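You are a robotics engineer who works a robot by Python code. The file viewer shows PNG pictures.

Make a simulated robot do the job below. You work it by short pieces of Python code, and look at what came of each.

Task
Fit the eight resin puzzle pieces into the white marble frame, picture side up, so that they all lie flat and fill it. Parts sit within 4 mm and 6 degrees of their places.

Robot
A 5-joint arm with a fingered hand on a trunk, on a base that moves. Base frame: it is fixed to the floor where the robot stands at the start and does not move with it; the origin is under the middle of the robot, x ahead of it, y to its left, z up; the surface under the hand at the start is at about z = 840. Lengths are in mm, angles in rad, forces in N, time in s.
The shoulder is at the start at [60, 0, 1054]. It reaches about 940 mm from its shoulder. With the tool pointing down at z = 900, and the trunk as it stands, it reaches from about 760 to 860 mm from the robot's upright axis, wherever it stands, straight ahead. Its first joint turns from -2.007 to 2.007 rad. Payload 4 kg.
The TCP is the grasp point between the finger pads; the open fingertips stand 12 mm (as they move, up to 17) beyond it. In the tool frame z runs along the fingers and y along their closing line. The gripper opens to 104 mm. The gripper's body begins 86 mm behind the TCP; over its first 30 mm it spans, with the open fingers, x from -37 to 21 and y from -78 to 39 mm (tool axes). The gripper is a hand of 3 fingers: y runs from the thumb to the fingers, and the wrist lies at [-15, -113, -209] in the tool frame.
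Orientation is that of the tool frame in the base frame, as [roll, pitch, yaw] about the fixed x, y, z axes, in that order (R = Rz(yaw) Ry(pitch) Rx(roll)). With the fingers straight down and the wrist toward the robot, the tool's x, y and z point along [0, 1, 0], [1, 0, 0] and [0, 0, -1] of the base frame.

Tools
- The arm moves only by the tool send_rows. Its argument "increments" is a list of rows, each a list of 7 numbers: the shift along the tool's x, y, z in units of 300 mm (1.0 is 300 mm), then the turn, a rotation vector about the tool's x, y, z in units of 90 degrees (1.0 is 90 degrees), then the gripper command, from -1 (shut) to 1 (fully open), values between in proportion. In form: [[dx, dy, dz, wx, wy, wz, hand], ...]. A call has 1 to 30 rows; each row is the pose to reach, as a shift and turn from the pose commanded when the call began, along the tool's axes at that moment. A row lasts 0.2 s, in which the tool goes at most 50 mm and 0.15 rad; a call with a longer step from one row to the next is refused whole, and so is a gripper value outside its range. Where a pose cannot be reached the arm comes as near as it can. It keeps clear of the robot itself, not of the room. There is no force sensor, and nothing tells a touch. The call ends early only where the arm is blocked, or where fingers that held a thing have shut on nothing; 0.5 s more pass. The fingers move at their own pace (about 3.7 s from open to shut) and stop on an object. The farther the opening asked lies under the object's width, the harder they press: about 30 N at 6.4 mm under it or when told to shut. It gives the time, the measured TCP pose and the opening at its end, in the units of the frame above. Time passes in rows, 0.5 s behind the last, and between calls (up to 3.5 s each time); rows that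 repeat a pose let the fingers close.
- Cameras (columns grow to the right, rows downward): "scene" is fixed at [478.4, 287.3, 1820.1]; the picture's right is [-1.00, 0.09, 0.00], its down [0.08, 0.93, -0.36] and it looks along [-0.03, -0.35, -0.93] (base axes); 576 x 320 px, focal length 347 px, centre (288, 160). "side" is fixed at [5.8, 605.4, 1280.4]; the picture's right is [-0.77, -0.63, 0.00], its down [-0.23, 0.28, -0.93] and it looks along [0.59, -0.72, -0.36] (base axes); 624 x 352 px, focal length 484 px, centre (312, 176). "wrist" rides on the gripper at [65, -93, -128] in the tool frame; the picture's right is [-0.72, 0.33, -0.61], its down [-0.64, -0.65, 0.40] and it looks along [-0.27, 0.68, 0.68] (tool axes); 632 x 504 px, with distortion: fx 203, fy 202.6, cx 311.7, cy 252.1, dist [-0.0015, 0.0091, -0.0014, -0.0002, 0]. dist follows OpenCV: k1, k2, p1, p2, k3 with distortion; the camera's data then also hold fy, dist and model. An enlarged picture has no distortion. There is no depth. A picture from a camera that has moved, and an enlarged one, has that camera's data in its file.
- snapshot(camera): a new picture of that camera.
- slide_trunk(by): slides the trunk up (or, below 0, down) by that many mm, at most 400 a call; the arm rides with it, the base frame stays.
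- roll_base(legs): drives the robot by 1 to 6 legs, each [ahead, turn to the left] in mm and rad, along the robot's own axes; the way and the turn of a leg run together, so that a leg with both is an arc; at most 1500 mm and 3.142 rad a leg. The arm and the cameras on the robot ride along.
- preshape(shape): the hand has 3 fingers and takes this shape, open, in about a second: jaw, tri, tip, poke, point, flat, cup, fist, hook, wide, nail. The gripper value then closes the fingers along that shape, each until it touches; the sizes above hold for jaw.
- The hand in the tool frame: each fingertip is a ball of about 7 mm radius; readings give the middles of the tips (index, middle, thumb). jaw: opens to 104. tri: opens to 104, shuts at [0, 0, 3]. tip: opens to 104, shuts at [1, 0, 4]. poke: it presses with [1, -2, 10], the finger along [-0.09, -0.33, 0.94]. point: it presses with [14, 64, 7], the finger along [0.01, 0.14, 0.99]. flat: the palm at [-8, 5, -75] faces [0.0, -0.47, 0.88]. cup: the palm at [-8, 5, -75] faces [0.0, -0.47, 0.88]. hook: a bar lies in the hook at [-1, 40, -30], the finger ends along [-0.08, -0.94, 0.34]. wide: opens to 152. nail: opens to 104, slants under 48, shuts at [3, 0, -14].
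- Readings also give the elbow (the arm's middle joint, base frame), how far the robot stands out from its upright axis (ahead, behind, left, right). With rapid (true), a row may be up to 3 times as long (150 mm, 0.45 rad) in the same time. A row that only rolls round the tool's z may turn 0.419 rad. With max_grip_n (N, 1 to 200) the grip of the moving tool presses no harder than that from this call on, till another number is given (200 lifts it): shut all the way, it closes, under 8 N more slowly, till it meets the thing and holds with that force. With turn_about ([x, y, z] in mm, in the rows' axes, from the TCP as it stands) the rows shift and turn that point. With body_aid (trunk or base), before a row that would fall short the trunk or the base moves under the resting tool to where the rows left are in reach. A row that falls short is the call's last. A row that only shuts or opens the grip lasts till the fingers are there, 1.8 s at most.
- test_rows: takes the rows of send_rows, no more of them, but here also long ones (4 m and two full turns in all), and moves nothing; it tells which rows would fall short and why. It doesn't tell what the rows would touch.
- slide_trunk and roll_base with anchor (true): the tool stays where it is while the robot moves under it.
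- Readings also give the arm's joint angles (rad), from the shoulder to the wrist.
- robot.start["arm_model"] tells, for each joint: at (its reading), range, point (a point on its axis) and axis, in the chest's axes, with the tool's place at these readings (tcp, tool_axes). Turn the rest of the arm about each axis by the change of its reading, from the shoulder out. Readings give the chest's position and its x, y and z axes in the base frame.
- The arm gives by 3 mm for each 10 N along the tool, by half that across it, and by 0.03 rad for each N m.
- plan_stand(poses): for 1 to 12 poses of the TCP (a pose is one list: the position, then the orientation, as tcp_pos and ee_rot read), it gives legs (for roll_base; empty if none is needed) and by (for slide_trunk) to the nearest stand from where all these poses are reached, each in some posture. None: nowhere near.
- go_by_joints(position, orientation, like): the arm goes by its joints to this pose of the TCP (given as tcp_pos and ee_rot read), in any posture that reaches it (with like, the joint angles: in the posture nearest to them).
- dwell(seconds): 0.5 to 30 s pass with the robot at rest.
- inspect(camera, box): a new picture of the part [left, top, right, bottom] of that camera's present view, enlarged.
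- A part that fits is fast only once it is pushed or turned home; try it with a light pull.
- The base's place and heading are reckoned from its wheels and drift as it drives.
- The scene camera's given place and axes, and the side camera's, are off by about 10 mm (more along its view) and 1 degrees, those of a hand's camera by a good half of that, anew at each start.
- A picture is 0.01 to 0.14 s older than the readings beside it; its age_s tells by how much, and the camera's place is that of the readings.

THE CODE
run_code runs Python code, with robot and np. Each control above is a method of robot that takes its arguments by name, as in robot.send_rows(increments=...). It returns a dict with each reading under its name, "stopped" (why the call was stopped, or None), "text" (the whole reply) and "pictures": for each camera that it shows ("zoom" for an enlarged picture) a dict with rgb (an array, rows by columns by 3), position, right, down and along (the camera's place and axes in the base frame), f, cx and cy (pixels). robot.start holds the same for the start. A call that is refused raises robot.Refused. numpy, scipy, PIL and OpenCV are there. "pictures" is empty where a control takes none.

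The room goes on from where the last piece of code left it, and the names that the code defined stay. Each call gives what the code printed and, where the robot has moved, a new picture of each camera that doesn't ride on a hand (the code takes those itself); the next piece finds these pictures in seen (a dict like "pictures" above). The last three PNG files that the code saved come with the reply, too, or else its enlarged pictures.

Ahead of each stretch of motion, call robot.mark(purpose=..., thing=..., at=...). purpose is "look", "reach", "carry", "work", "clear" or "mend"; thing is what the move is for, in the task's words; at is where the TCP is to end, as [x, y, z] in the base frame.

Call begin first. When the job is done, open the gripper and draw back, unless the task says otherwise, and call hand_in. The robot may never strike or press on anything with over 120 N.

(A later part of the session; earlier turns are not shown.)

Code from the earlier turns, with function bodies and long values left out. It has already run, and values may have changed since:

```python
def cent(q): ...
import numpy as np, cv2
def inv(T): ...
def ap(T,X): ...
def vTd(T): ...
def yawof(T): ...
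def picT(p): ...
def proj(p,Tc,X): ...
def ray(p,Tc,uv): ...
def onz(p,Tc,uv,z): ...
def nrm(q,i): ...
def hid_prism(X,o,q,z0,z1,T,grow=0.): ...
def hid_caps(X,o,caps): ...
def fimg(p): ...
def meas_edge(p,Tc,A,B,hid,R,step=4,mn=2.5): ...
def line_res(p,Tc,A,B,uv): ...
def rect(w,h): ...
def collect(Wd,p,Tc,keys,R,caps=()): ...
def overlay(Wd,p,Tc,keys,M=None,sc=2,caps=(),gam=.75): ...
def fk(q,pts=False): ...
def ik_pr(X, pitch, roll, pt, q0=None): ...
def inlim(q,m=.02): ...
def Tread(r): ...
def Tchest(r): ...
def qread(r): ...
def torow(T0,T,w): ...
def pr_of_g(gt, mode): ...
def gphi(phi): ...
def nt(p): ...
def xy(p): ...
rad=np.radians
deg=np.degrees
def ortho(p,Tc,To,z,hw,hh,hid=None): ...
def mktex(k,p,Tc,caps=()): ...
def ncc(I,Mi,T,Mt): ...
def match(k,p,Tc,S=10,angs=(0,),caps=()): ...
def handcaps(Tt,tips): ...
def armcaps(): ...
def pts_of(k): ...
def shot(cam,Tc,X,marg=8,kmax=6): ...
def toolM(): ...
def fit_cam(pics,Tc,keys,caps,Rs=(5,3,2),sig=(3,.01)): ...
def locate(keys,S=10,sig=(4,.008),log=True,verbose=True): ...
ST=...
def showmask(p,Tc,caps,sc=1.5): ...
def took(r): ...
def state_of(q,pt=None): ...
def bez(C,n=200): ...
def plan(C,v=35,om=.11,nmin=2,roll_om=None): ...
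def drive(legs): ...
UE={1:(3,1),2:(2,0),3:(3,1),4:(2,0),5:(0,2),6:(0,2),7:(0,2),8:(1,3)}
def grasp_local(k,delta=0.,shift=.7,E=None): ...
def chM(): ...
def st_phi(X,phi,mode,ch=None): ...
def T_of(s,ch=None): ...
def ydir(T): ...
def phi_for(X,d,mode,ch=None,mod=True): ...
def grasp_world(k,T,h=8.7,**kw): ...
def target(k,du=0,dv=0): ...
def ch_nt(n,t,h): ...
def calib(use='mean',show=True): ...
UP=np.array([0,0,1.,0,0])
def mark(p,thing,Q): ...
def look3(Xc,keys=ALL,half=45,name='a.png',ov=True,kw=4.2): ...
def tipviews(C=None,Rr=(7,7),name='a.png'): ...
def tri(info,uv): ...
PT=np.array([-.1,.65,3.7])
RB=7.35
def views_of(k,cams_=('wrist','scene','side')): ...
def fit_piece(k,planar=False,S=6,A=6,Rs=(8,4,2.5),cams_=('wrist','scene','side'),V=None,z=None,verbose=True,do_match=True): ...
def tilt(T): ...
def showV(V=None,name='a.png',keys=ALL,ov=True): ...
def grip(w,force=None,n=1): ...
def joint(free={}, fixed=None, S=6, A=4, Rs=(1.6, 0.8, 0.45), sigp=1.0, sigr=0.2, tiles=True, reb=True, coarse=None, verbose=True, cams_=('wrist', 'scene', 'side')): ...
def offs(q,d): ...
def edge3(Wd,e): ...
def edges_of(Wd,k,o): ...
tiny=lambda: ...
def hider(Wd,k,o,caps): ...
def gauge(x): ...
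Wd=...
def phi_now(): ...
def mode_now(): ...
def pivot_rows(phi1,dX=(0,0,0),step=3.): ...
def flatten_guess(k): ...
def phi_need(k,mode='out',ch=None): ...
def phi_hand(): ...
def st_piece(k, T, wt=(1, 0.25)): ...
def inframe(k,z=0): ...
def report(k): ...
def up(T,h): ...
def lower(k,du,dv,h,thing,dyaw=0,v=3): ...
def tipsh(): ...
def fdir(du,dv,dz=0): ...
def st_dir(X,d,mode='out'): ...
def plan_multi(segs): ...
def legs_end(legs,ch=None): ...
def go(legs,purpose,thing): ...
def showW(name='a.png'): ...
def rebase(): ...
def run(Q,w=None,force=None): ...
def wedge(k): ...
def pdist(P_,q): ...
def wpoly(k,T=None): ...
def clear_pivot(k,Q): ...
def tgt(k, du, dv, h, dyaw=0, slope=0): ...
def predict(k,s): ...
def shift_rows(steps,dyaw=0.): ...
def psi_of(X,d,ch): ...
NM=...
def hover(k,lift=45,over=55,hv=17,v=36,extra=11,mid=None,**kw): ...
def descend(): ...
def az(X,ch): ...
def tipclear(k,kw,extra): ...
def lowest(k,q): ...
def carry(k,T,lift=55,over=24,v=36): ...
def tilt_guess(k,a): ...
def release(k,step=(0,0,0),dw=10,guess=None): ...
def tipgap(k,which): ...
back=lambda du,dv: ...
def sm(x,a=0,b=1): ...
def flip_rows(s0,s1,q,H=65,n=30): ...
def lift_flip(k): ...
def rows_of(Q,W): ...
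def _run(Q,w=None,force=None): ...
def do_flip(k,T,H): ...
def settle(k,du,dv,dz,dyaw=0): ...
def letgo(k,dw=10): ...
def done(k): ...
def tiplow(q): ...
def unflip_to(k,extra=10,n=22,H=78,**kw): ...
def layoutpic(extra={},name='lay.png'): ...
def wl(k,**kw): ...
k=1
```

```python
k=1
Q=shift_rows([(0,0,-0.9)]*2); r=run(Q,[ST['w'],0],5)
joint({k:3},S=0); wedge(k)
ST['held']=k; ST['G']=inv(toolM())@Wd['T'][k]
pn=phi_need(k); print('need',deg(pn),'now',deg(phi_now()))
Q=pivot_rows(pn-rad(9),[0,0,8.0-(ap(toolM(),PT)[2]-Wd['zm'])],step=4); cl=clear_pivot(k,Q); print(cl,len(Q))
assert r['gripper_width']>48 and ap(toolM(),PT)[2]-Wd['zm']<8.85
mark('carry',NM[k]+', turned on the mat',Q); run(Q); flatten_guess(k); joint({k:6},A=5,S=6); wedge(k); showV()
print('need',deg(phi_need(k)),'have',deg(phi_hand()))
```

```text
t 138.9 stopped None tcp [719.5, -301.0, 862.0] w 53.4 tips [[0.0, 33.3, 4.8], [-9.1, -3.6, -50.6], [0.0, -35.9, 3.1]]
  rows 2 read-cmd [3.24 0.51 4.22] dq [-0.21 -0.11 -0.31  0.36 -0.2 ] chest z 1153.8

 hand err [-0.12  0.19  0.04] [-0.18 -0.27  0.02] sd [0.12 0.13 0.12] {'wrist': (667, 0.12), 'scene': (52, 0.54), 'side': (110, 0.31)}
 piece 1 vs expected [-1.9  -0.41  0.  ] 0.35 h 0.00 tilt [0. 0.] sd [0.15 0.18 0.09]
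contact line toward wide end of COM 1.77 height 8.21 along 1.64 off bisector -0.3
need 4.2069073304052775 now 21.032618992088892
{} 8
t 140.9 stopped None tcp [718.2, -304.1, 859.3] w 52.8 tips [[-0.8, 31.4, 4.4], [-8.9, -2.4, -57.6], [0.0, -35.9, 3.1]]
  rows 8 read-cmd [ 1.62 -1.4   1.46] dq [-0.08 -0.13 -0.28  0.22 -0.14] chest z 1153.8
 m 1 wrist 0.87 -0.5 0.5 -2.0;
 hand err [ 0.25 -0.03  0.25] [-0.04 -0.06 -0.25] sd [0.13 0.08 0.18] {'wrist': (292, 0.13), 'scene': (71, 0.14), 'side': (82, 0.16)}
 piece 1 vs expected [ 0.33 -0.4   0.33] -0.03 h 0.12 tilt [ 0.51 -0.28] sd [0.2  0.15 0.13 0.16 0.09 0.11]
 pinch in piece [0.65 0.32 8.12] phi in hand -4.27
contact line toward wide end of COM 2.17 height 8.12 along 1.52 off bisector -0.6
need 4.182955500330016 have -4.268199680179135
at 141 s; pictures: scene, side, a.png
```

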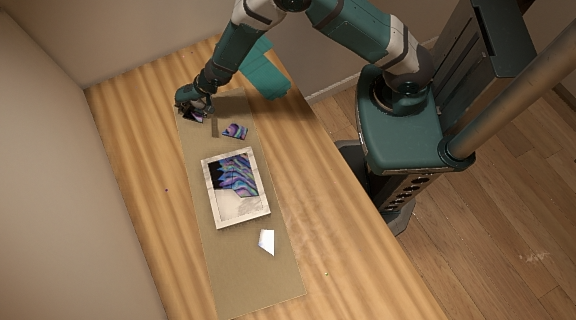

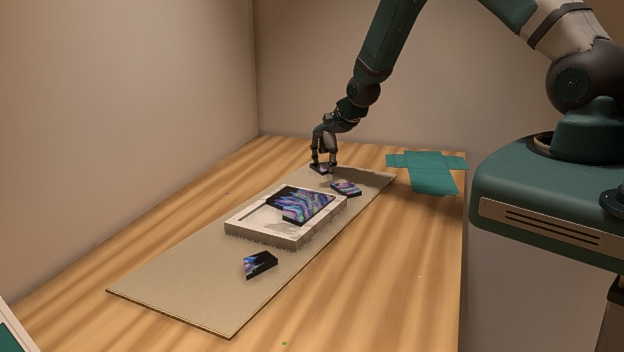

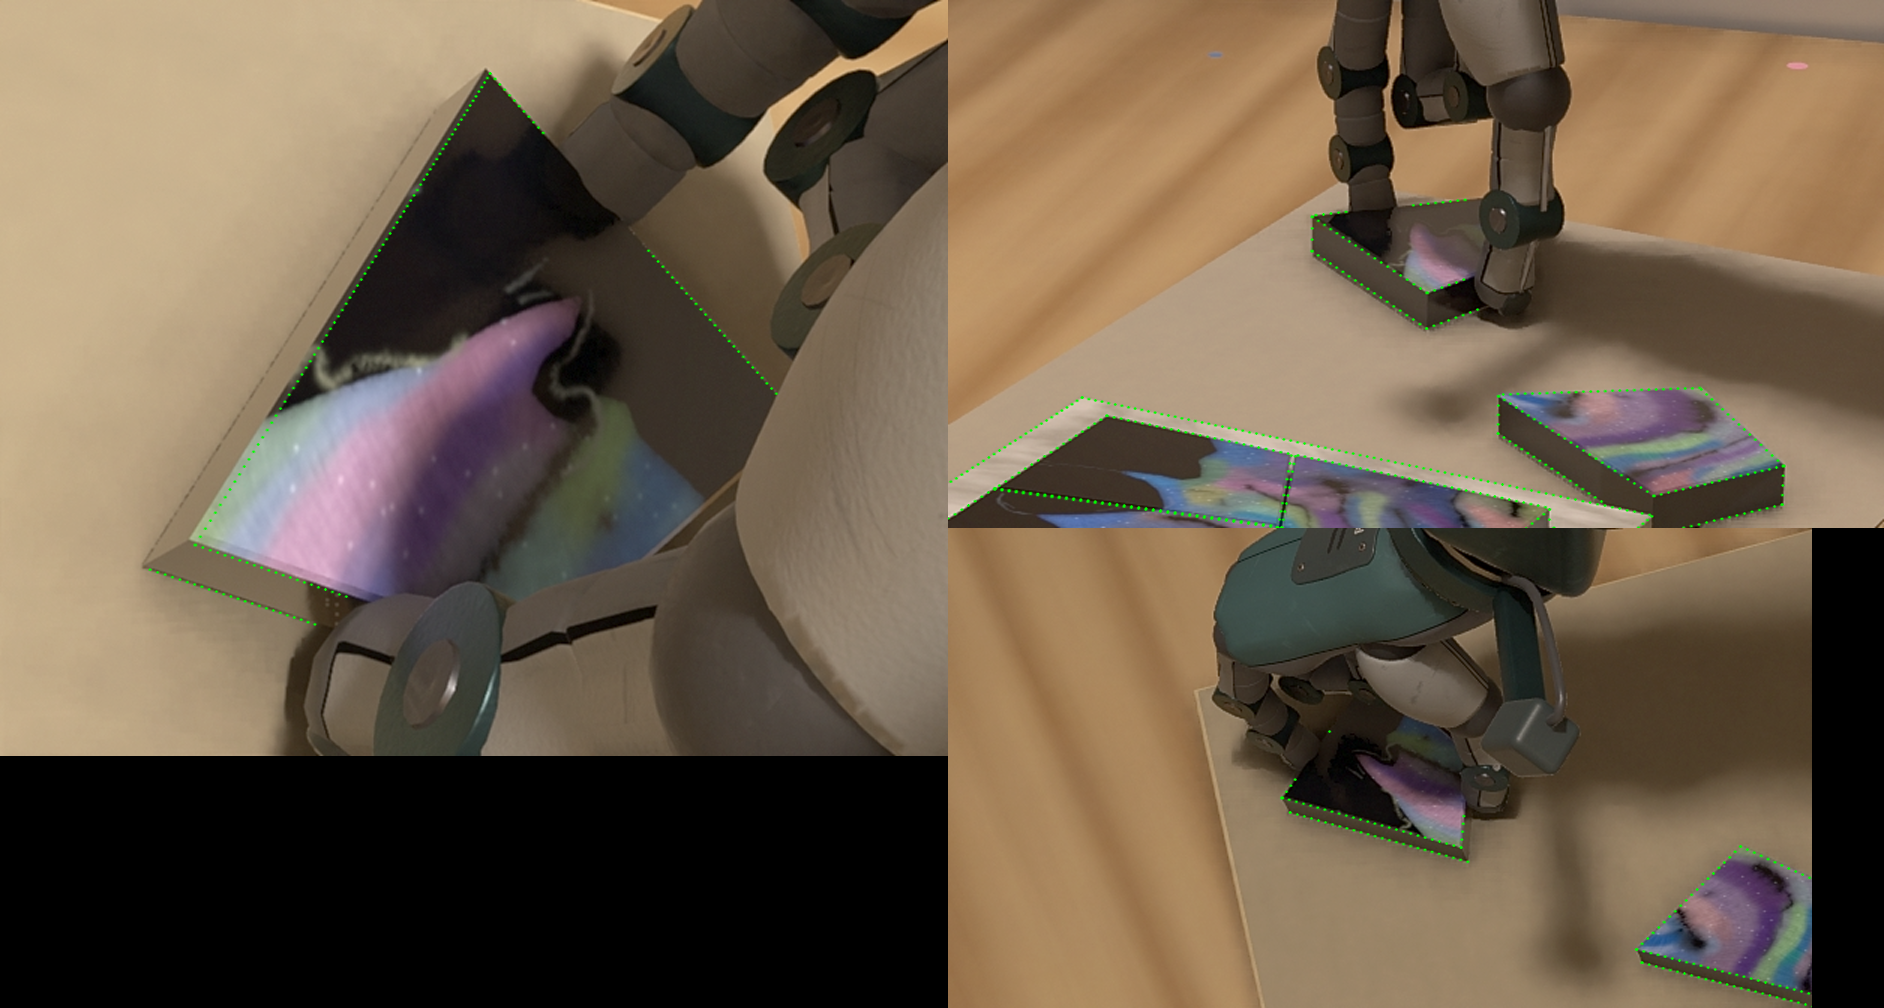

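```python
k=1
so=state_of(ST['q']); sa=st_phi(ap(toolM(),PT)+[0,0,24],rad(4.2),'out')
Q=plan([so+UP*10,sa],v=14,om=.13); mark('carry',NM[k],Q); run(Q)
tilt_guess(k,9); joint({k:6},A=3,S=4,Rs=(3,2,1.2,.7,.4)); wedge(k); print('need',deg(phi_need(k)),'have',deg(phi_hand())); showV()
```

```text
t 142.3 stopped None tcp [718.9, -302.6, 884.6] w 52.8 tips [[-0.8, 31.4, 4.4], [-8.9, -2.4, -57.6], [0.0, -35.9, 3.1]]
  rows 5 read-cmd [ 2.24 -0.33  2.77] dq [-0.05 -0.2  -0.02 -0.08 -0.27] chest z 1153.8
 m 1 wrist 0.83 -1.0 1.0 -1.0;
 hand err [-1.36 -0.88  0.04] [-0.14 -0.09  0.25] sd [0.08 0.07 0.16] {'wrist': (547, 0.09), 'scene': (73, 0.28), 'side': (81, 0.19)}
 piece 1 vs expected [-1.28 -0.07 -0.04] 0.06 h 24.08 tilt [-0.54 -0.37] sd [0.16 0.12 0.12 0.13 0.09 0.07]
 pinch in piece [ 0.92 -0.6   8.19] phi in hand 3.79
contact line toward wide end of COM 1.20 height 8.19 along 1.55 off bisector -0.4
need 4.186262368695336 have 3.786894307586346
at 142 s; pictures: scene, side, a.png
```

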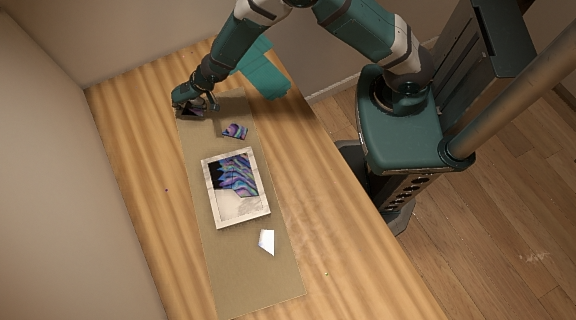

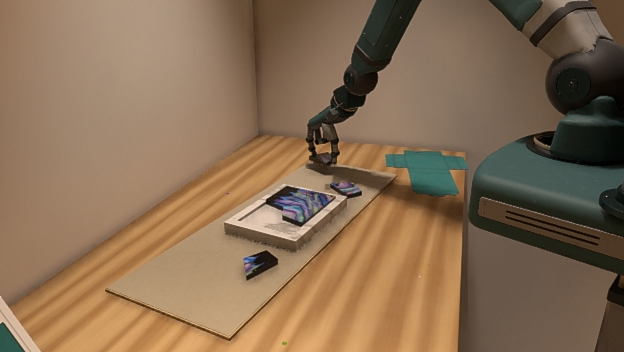

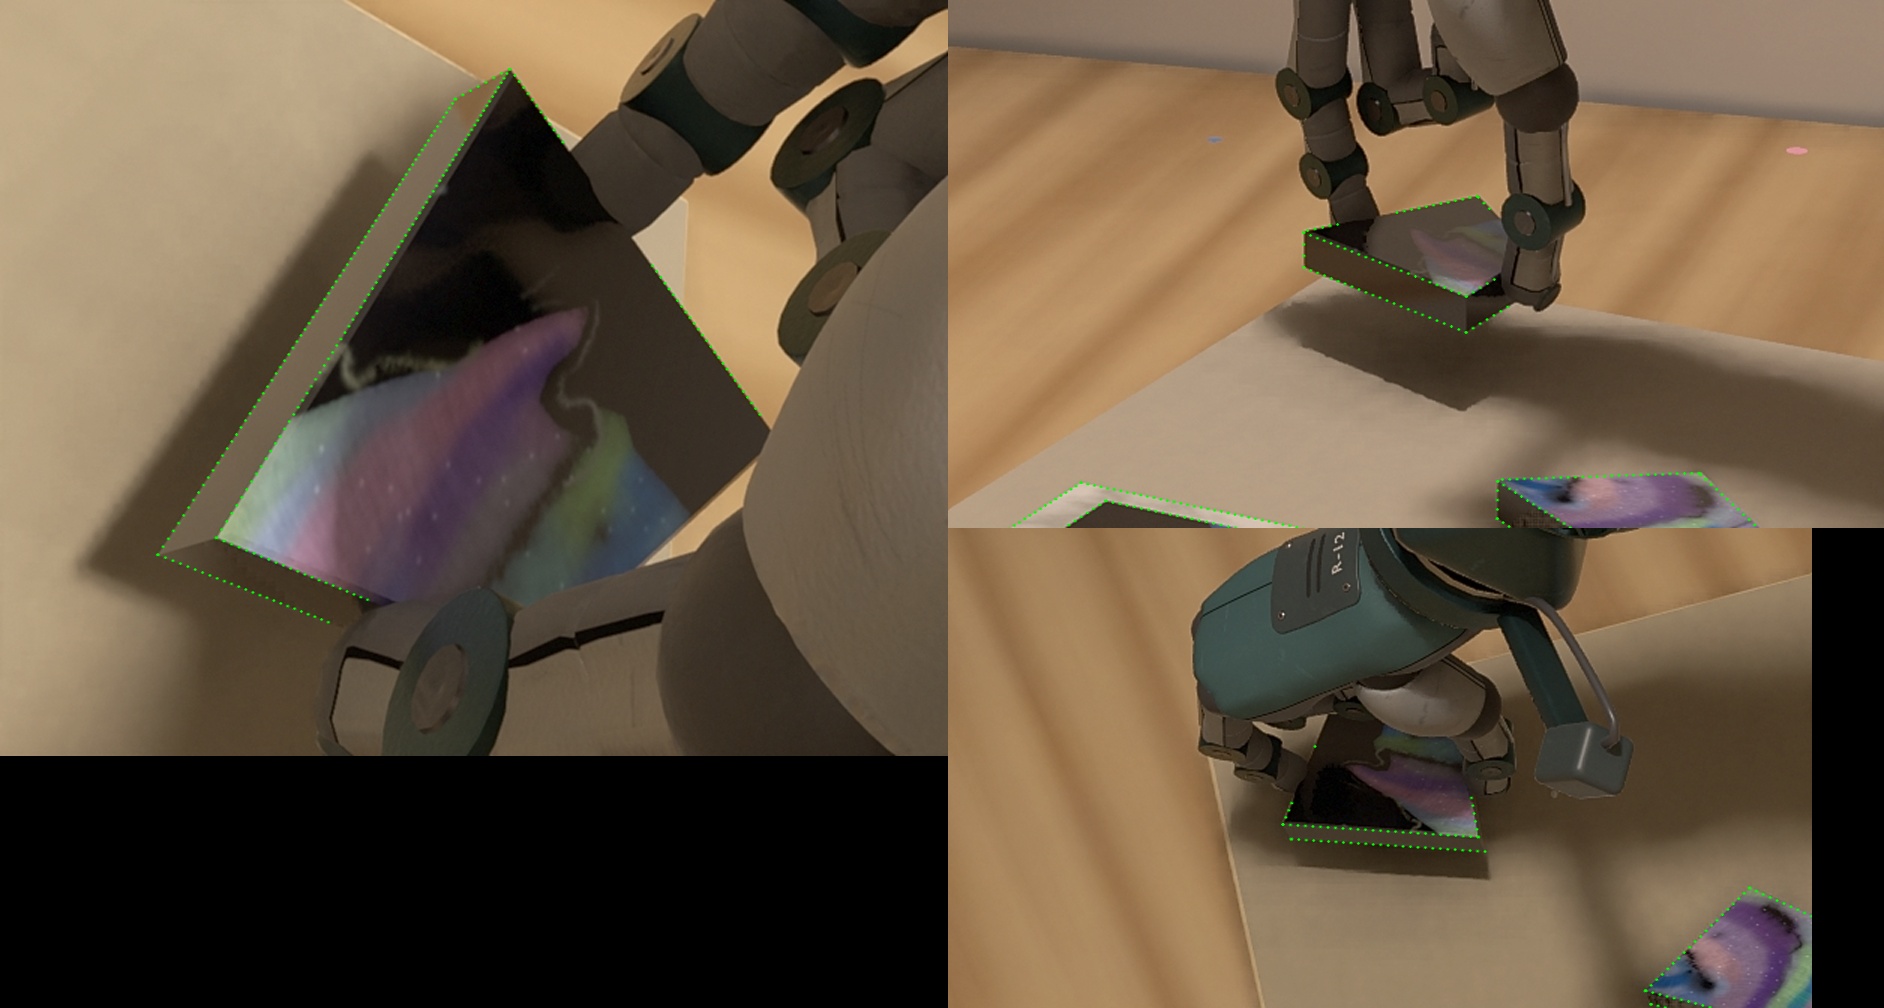

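```python
carry(1,tgt(1,-0.6,3,14.5,slope=-4),lift=28,over=24,v=38)
```

```text
P1 off nominal [-0.59  2.97 14.5 ] yaw -0.03 corner h [13.15 16.24 16.95 12.35] gaps [('wall+1+0', [1.27, 1.19]), (8, [4.75, 4.7]), (5, [2.67, 2.49])]
tip bottoms (index, thumb) u,v,h [65.95 35.88 13.1   0.07 20.05 17.72]
[(34, -274), (42, -252), (45, -217), (47, -181), (47, -146), (47, -110), (45, -75), (43, -40), (40, -4), (35, 19), (28, 28)]
t 144.9 stopped None tcp [626.6, -9.5, 887.1] w 52.7 tips [[-0.8, 31.4, 4.4], [-8.9, -2.4, -57.6], [0.0, -35.9, 3.1]]
  rows 11 read-cmd [ 1.1  -0.84 -1.11] dq [-0.    0.09 -0.02 -0.15 -0.38] chest z 1153.8
 m 1 wrist 0.79 -0.5 -0.5 1.0;
 hand err [ 0.73 -1.67 -3.8 ] [-0.33 -0.1  -0.2 ] sd [0.06 0.03 0.06] {'wrist': (2222, 0.3), 'scene': (81, 0.25), 'side': (143, 0.29)}
 piece 1 vs expected [ 0.53 -1.91 -3.34] 0.25 h 27.16 tilt [-0.11  4.4 ] sd [0.13 0.1  0.13 0.1  0.09 0.06]
 pinch in piece [ 1.14 -0.46  7.75] phi in hand 3.76
contact line toward wide end of COM 1.28 height 7.75 along 1.79 off bisector -0.8
P1 off nominal [-0.46  1.01 11.17] yaw 0.21 corner h [ 9.77 13.18 13.85  8.66] gaps [('wall+1+0', [1.27, 0.94]), (8, [3.02, 2.77]), (5, [1.92, 1.59])]
tip bottoms (index, thumb) u,v,h [66.31 33.95  9.21  0.49 18.41 14.  ]
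at 145 s; pictures: scene, side, a.png
```

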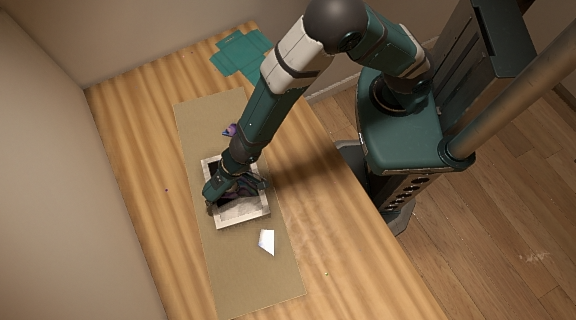

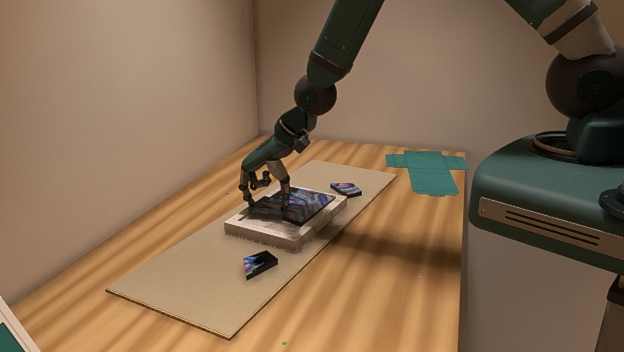

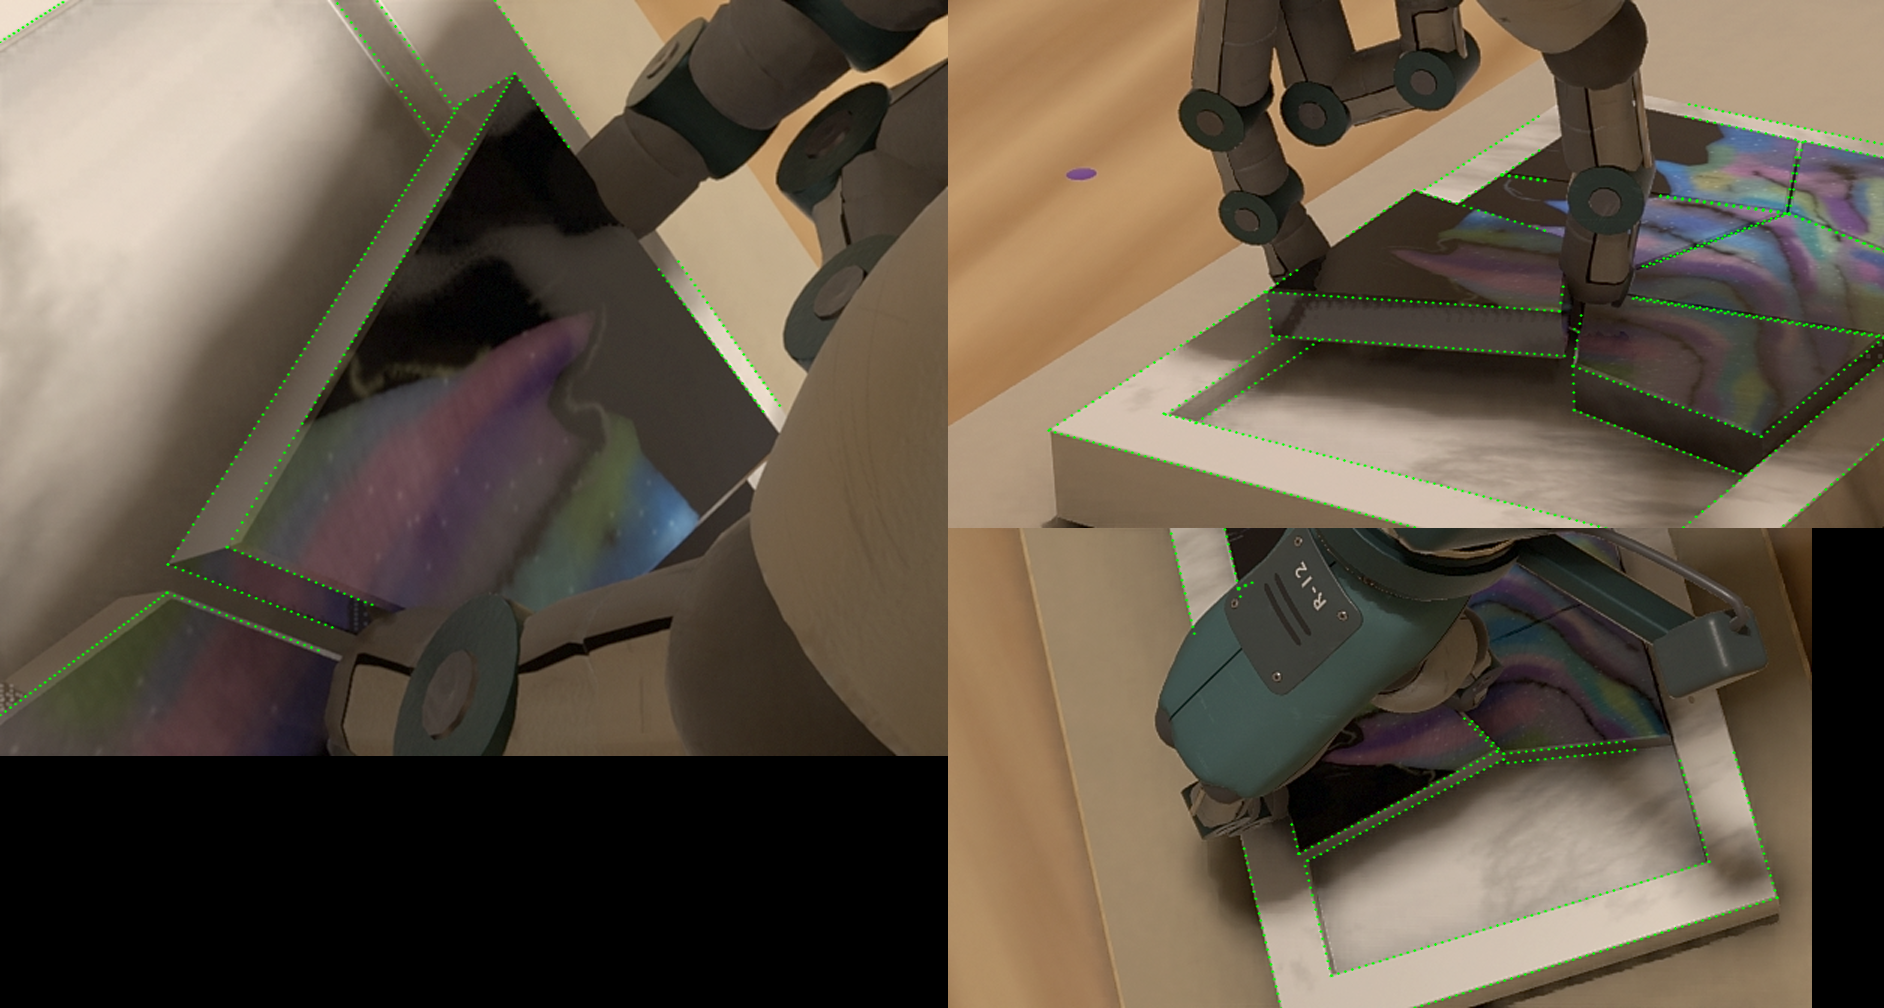

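```python
settle(1,-0.5,-0.6,-2.7)
```

```text
t 145.8 stopped None tcp [626.2, -9.6, 886.6] w 52.7 tips [[-0.8, 31.4, 4.4], [-8.9, -2.4, -57.6], [0.0, -35.9, 3.1]]
  rows 2 read-cmd [ 1.07 -0.26  1.09] dq [-0.06  0.03 -0.19  0.14 -0.5 ] chest z 1153.8
 m 1 wrist 0.79 -0.5 0.0 1.0;
 hand err [0.17 0.34 0.33] [-0.35 -0.46 -0.1 ] sd [0.07 0.05 0.1 ] {'wrist': (1991, 0.57), 'scene': (82, 1.11), 'side': (144, 0.35)}
 piece 1 vs expected [-0.47  0.39  1.18] -0.09 h 25.64 tilt [-0.14  4.32] sd [0.12 0.11 0.11 0.1  0.12 0.08]
 pinch in piece [ 1.84 -0.65  6.94] phi in hand 3.9
contact line toward wide end of COM 0.91 height 6.94 along 2.42 off bisector -0.9
P1 off nominal [-1.35  0.94  9.65] yaw 0.06 corner h [ 8.3  11.63 12.27  7.17] gaps [('wall+1+0', [2.09, 1.91]), (8, [2.63, 2.52]), (5, [1.08, 0.84])]
tip bottoms (index, thumb) u,v,h [66.08 33.56  7.02  0.18 18.21 11.44]
at 146 s; pictures: scene, side, a.png
```

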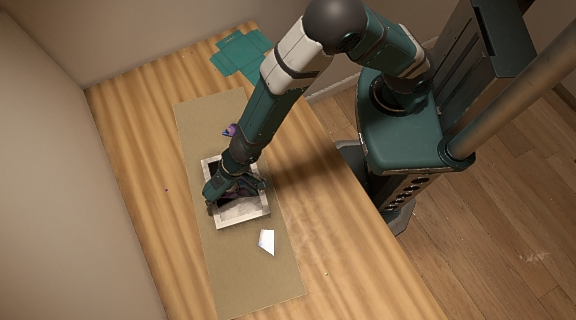

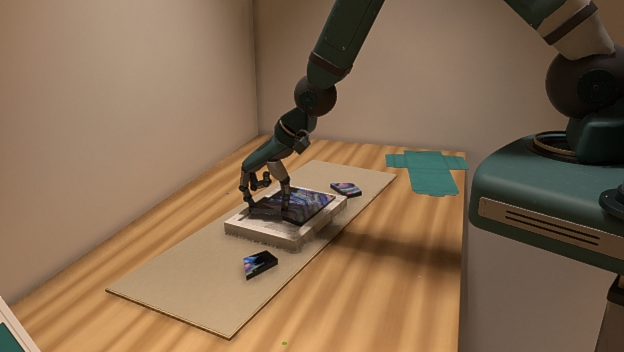

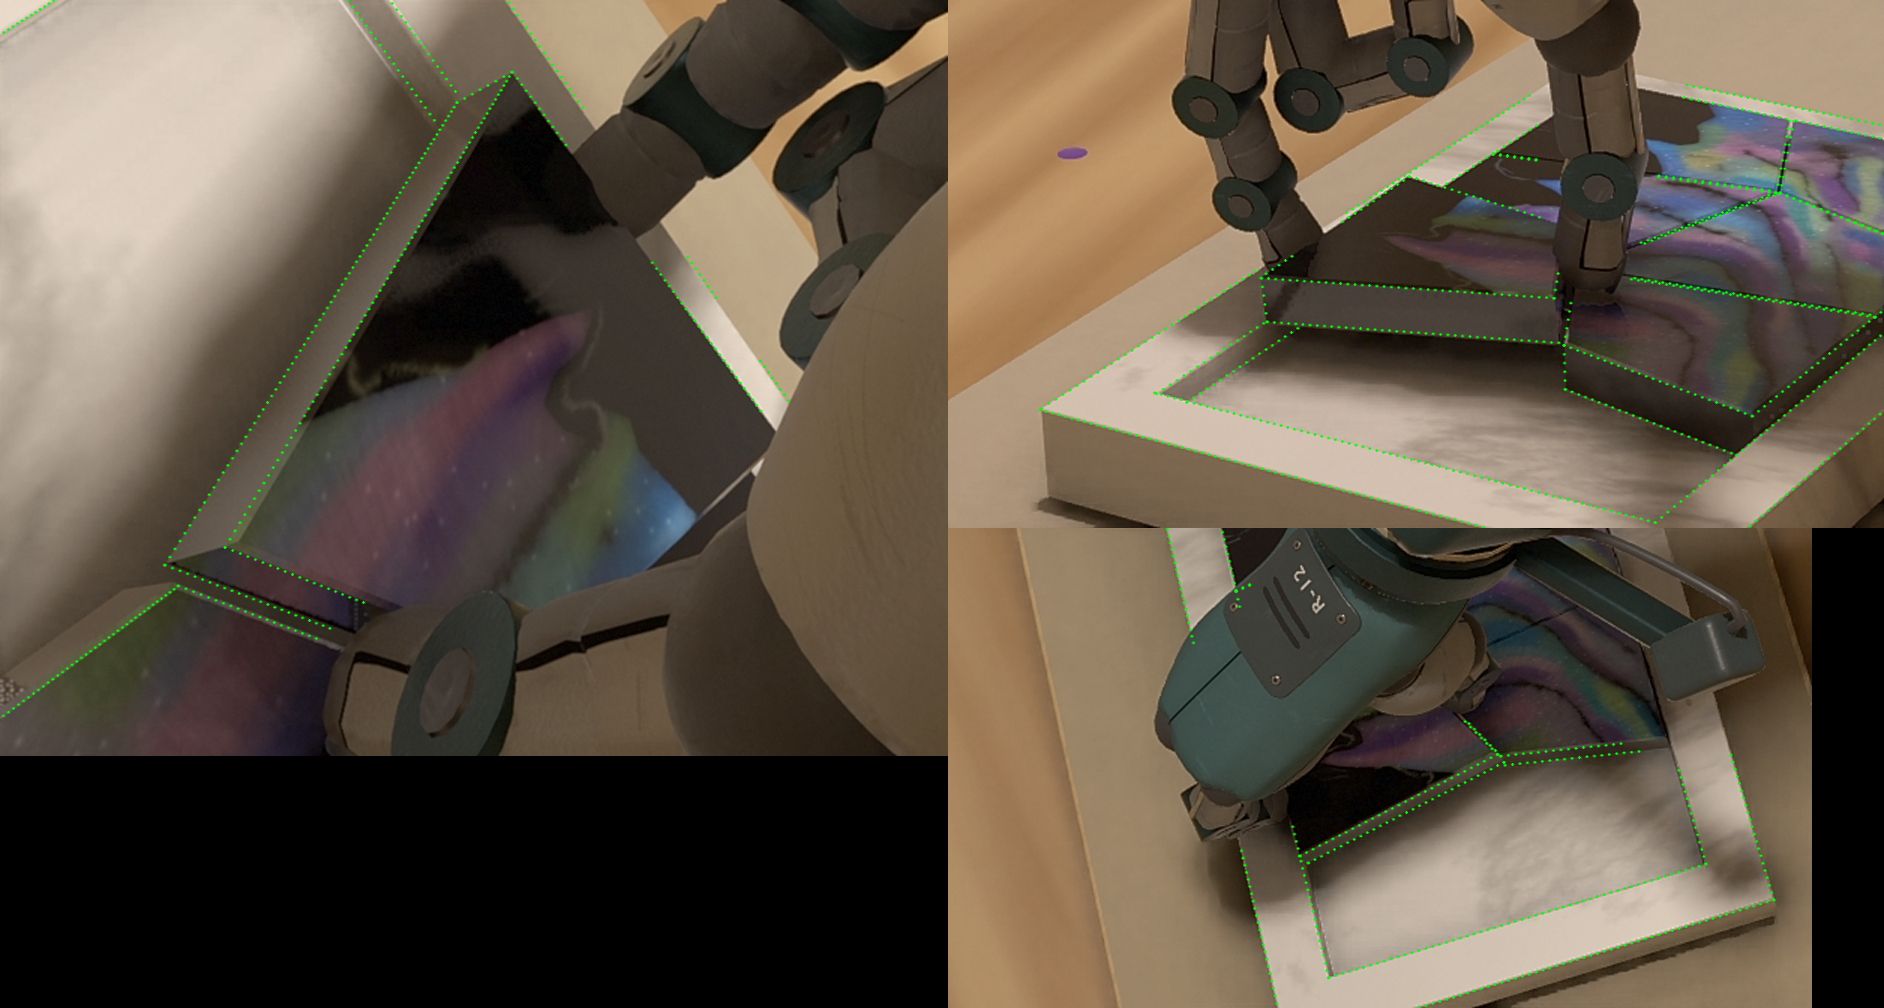

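```python
joint({1:6},S=0,Rs=(2,1.2,.7,.4,.4)); wedge(1); report(1); tipsh()
F0=Wd['T']['F'].copy(); T5=Wd['T'][5].copy(); T1=Wd['T'][1].copy(); G0=ST['G'].copy()
joint({1:6,5:3,'F':3},S=0,Rs=(1.5,1,.7,.4),cams_=('scene','side'),reb=False); report(1); showV(name='b.png')
print(vTd(inv(F0)@Wd['T']['F']))
Wd['T']['F']=F0; Wd['T'][5]=T5; Wd['T'][1]=T1; ST['G']=G0
```

```text
hand err [ 0.15 -0.25  0.48] [-0.41 -0.11  0.11] sd [0.06 0.03 0.07] {'wrist': (2151, 0.34), 'scene': (86, 0.17), 'side': (145, 0.22)}
 piece 1 vs expected [ 0.79 -0.36 -0.32] 0.19 h 25.33 tilt [-0.15  4.43] sd [0.11 0.09 0.1  0.09 0.08 0.06]
 pinch in piece [ 1.17 -0.46  7.69] phi in hand 3.81
contact line toward wide end of COM 1.28 height 7.69 along 1.82 off bisector -0.9
P1 off nominal [-0.65  0.43  9.33] yaw 0.25 corner h [ 7.94 11.36 12.01  6.8 ] gaps [('wall+1+0', [1.48, 1.11]), (8, [2.43, 2.15]), (5, [1.49, 1.13])]
tip bottoms (index, thumb) u,v,h [66.15 33.35  7.3   0.31 17.87 12.12]

 hand err [0. 0. 0.] [-0.41 -0.11 -0.  ] sd [1. 1. 1.] {'scene': (287, 0.13), 'side': (653, 0.14)}
 piece 1 vs expected [-0.34 -0.21 -0.02] 0.68 h 25.30 tilt [-0.04  3.75] sd [0.14 0.15 0.12 0.12 0.13 0.13]
 piece 5 vs expected [ 0.02 -0.02  0.  ] 0.05 h 16.00 tilt [0. 0.] sd [0.15 0.1  0.19]
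 piece F vs expected [ 0.03 -0.04  0.  ] 0.03 h 0.00 tilt [0. 0.] sd [0.14 0.14 0.05]
 pinch in piece [ 1.62 -0.3   7.73] phi in hand 3.92
P1 off nominal [-1.03  0.32  9.31] yaw 0.90 corner h [ 8.05 11.   11.64  7.21] gaps [('wall+1+0', [2.14, 1.13]), (8, [2.61, 1.71]), (5, [1.11, 0.33])]
[ 0.02 -0.04  0.    0.    0.    0.03]
at 146 s; pictures: b.png
```

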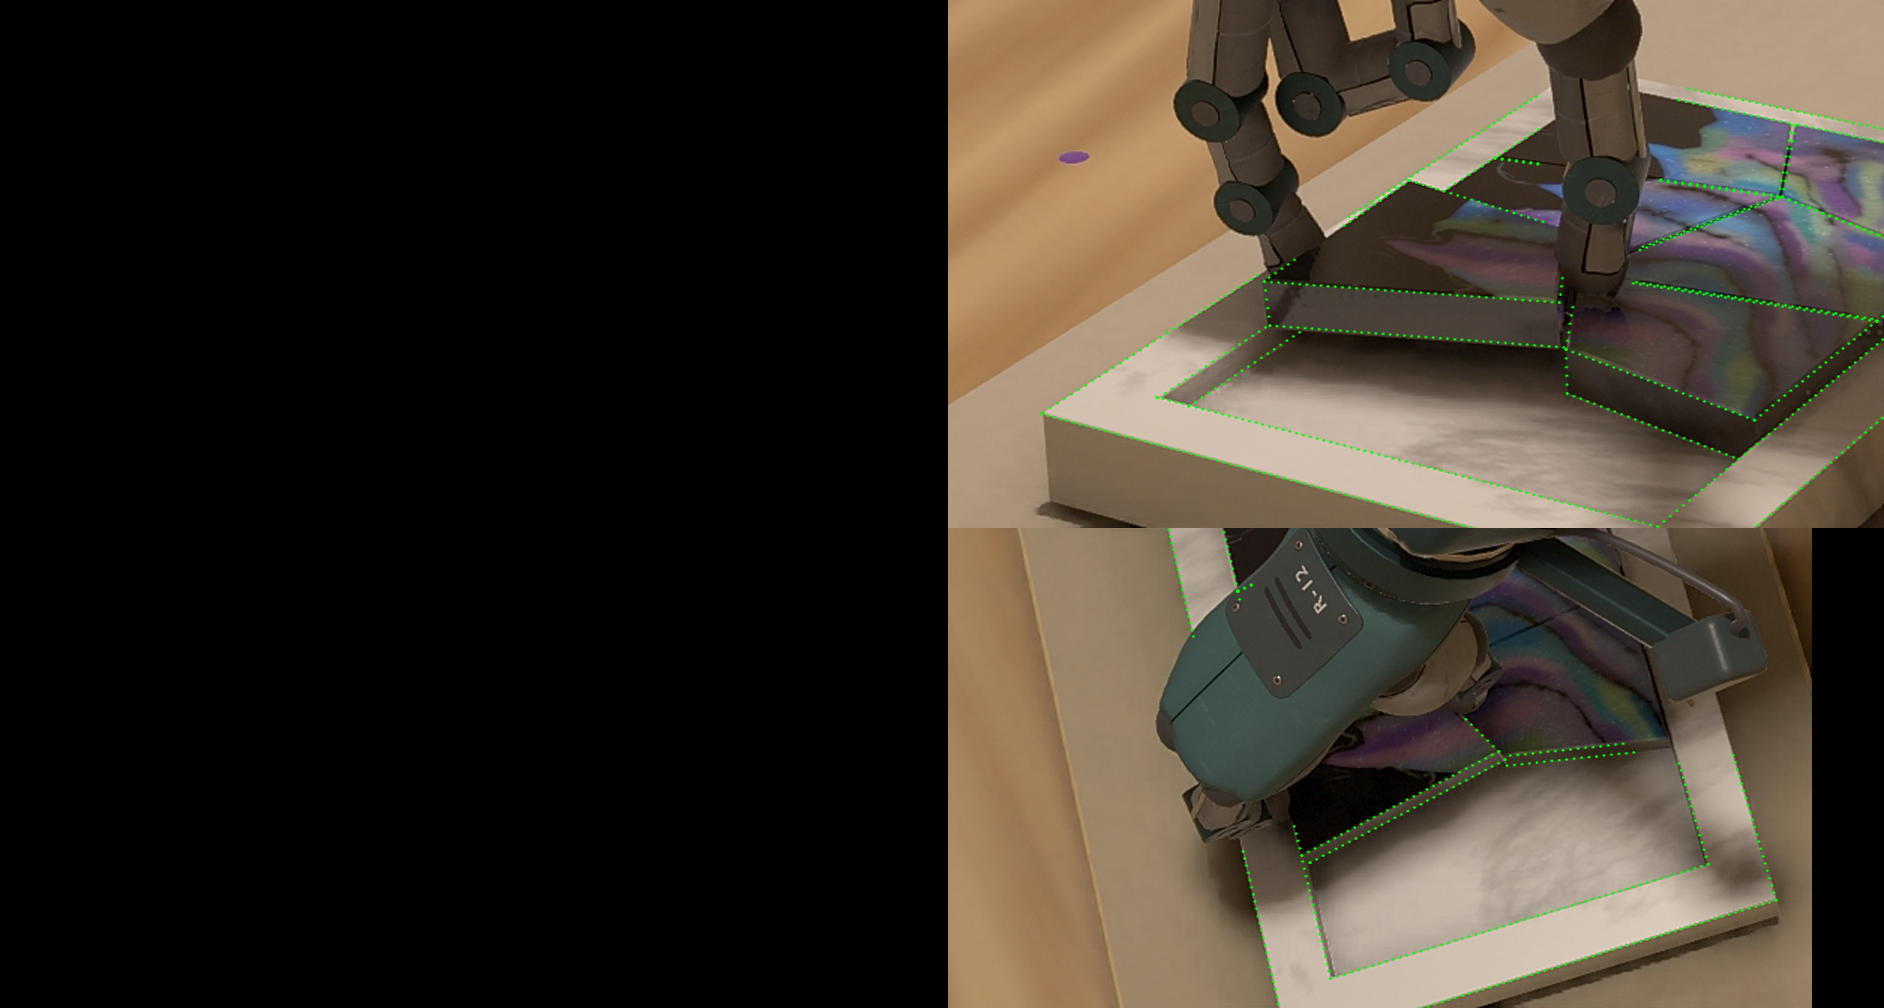

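```python
release(1,step=(-0.3,0,-1.0),dw=11); print(tipgap(1,0),tipgap(1,2))
```

```text
t 147.4 stopped None tcp [626.9, -9.6, 884.5] w 64.6 tips [[-0.7, 38.3, 3.3], [-8.9, -2.4, -57.6], [0.3, -41.1, 3.4]]
  rows 3 read-cmd [ 2.06 -0.2  -0.01] dq [-0.05  0.14 -0.23  0.07 -0.38] chest z 1153.8
 m 1 wrist 0.84 -1.5 1.5 -1.0;
 hand err [-0.12  0.61  0.48] [-0.24 -0.13  0.19] sd [0.05 0.03 0.06] {'wrist': (2074, 0.35), 'scene': (82, 1.22), 'side': (171, 0.16)}
 piece 1 vs expected [-0.57  1.15 -0.42] -0.58 h 15.58 tilt [-0.04  0.26] sd [0.14 0.15 0.12 0.11 0.13 0.13]
P1 off nominal [-1.29  1.67 -0.42] yaw -0.33 corner h [-0.48 -0.3  -0.28 -0.58] gaps [('wall+1+0', [1.75, 2.01]), (8, [3.16, 3.33]), (5, [1.36, 1.36])]
tip bottoms (index, thumb) u,v,h [71.59 35.47  6.39 -5.74 16.99 11.99]
5.142096819241686 2.662262679437367
at 147 s; pictures: scene, side, a.png
```

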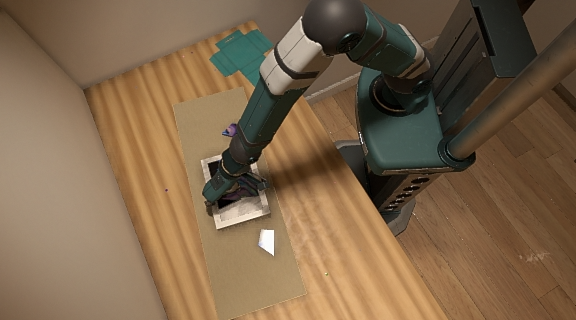

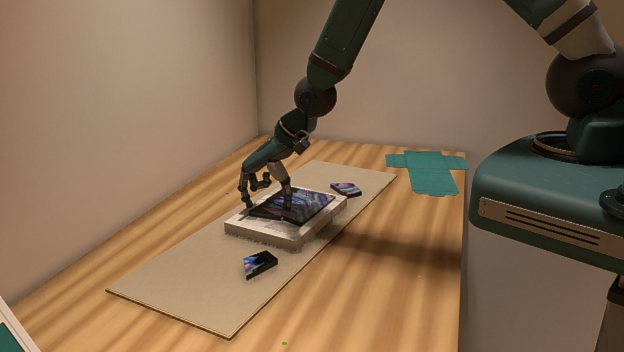

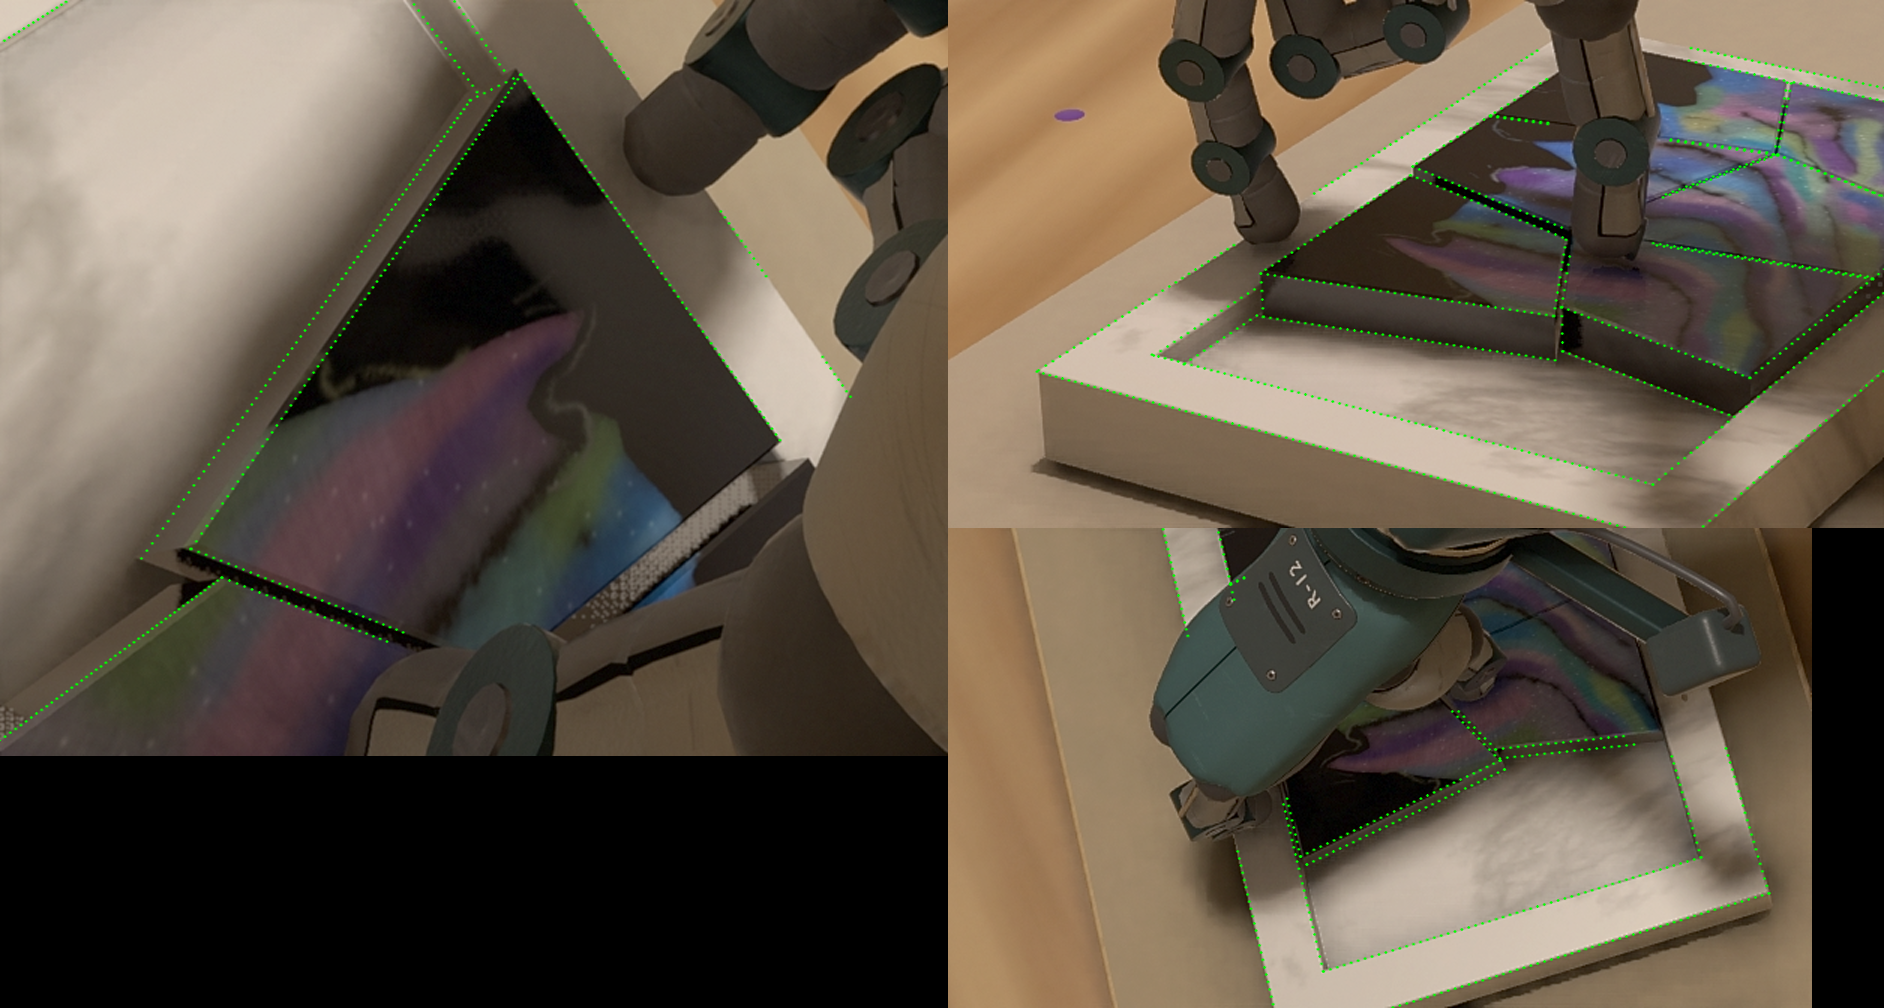

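```python
done(1); joint({1:3},S=0,Rs=(1.2,.7,.4)); report(1)
print([ (round(deg(j['range'][0])),round(deg(j['range'][1]))) for j in robot.start['arm_model']['joints']] if 'joints' in robot.start['arm_model'] else robot.start['arm_model'].keys())
k=6
for dl in (-3,0,3):
    kw=dict(shift=1.6,delta=rad(dl)); wl(k,**kw)
    for h in (20,6):
        Xg,d,w,mg=grasp_world(k,up(target(k),h),**kw); ph=phi_for(Xg,d,'in'); s=st_phi(Xg,ph,'in')
        try: print('   h',h,'phi in',deg(ph).round(1),deg(ik_pr(s[:3],s[3],s[4],PT)))
        except Exception as e: print(e)
```

```text
hand err [ 0.   -0.03 -0.  ] [-0.23 -0.12  0.  ] sd [0.05 0.03 0.05] {'wrist': (2148, 0.3), 'scene': (93, 0.34), 'side': (171, 0.16)}
 piece 1 vs expected [-0.7   0.72  0.  ] 0.18 h 16.00 tilt [0. 0.] sd [0.06 0.07 0.06]
P1 off nominal [-1.83  2.52  0.  ] yaw -0.16 corner h [0. 0. 0. 0.] gaps [('wall+1+0', [2.37, 2.45]), (8, [3.94, 3.96]), (5, [1.29, 1.17])]
dict_keys(['at', 'range', 'point', 'axis', 'slides', 'tcp', 'tool_axes'])
6 {'shift': 1.6, 'delta': np.float64(-0.05235987755982989)} toward wide 1.77 wide.x 0.95 half wedge 12.1 phi 17.2 w 54.5 mg 4.0 frame pos [-48.43 173.33   8.7 ]
   h 20 phi in -28.6 [ -31.94   79.01   34.83  111.65 -137.83]
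   h 6 phi in -28.6 [ -31.94   80.97   33.26  111.25 -137.83]
6 {'shift': 1.6, 'delta': np.float64(0.0)} toward wide 1.60 wide.x 0.94 half wedge 12.1 phi 19.2 w 54.4 mg 5.6 frame pos [-48.1  173.47   8.7 ]
   h 20 phi in -25.7 [ -31.85   75.93   40.08  108.   -141.3 ]
   h 6 phi in -25.7 [ -31.85   77.71   38.88  107.41 -141.3 ]
6 {'shift': 1.6, 'delta': np.float64(0.05235987755982989)} toward wide 1.46 wide.x 0.93 half wedge 12.1 phi 21.3 w 54.4 mg 7.2 frame pos [-47.81 173.63   8.7 ]
   h 20 phi in -23.1 [ -31.74   73.52   44.1   105.1  -144.71]
   h 6 phi in -23.1 [ -31.74   75.21   43.12  104.39 -144.71]
at 147 s; pictures: 970_zoom.png, 971_zoom.png, 972_zoom.png
```

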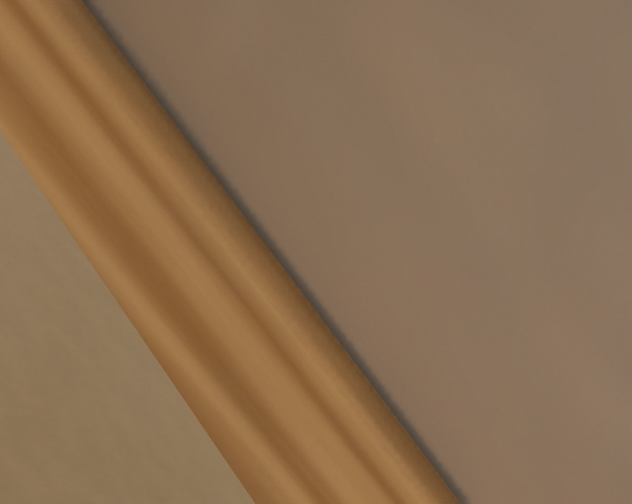

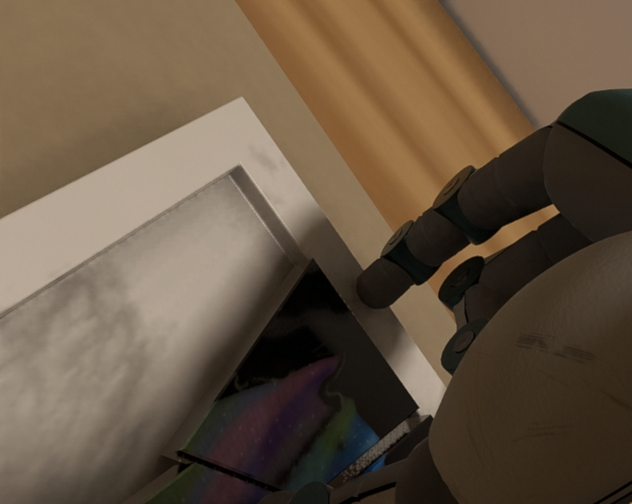

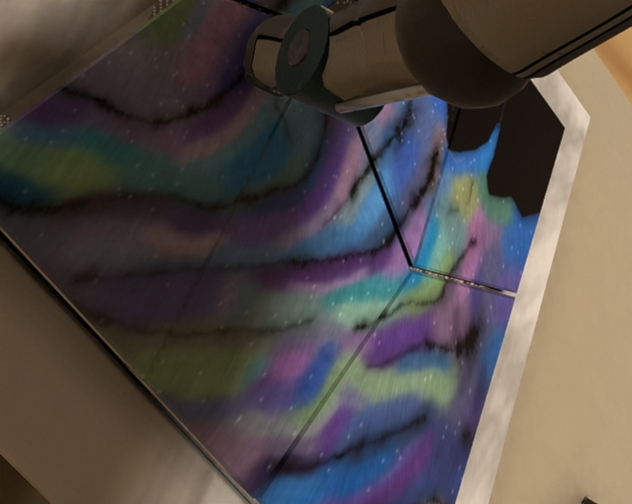

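```python
print(deg(np.array(robot.start['arm_model']['range'])))
k=6
hover(k,lift=32,over=45,shift=1.8,delta=rad(2),h=8.2,extra=11,v=36)
joint({k:3},S=6,A=2,sigp=2,Rs=(3,2,1.2,.7,.4)); print(tipclear(k,ST['gr'][1],11)); showV()
```

```text
[[-112.  112.]
 [ -18.  155.]
 [   0.    0.]
 [   2.  147.]
 [   0.    0.]
 [-115.  115.]
 [-172.  172.]]
phi 20.6 w 54.5 margin 6.5
[41, 48, 51, 52, 50, 47, 41, 34, 25]
t 149.5 stopped None tcp [516.2, 118.6, 876.4] w 66.4 tips [[-0.1, 40.1, 4.0], [-9.1, -4.1, -46.7], [0.3, -41.1, 3.4]]
  rows 9 read-cmd [ 1.31 -0.48 -0.62] dq [ 0.08  0.18 -0.08 -0.08 -0.44] chest z 1153.8
 m 6 wrist 0.72 0.0 2.5 -2.0;
 hand err [ 1.92 -1.42 -1.28] [-0.22 -0.24 -0.1 ] sd [0.14 0.09 0.17] {'wrist': (905, 0.21), 'scene': (37, 0.83), 'side': (197, 0.15)}
 piece 6 vs expected [-0.03 -0.01  0.  ] 0.09 h 0.00 tilt [0. 0.] sd [0.1  0.09 0.1 ]
(np.float64(23.407853649758422), np.float64(54.48321641764585))
at 150 s; pictures: scene, side, a.png
```

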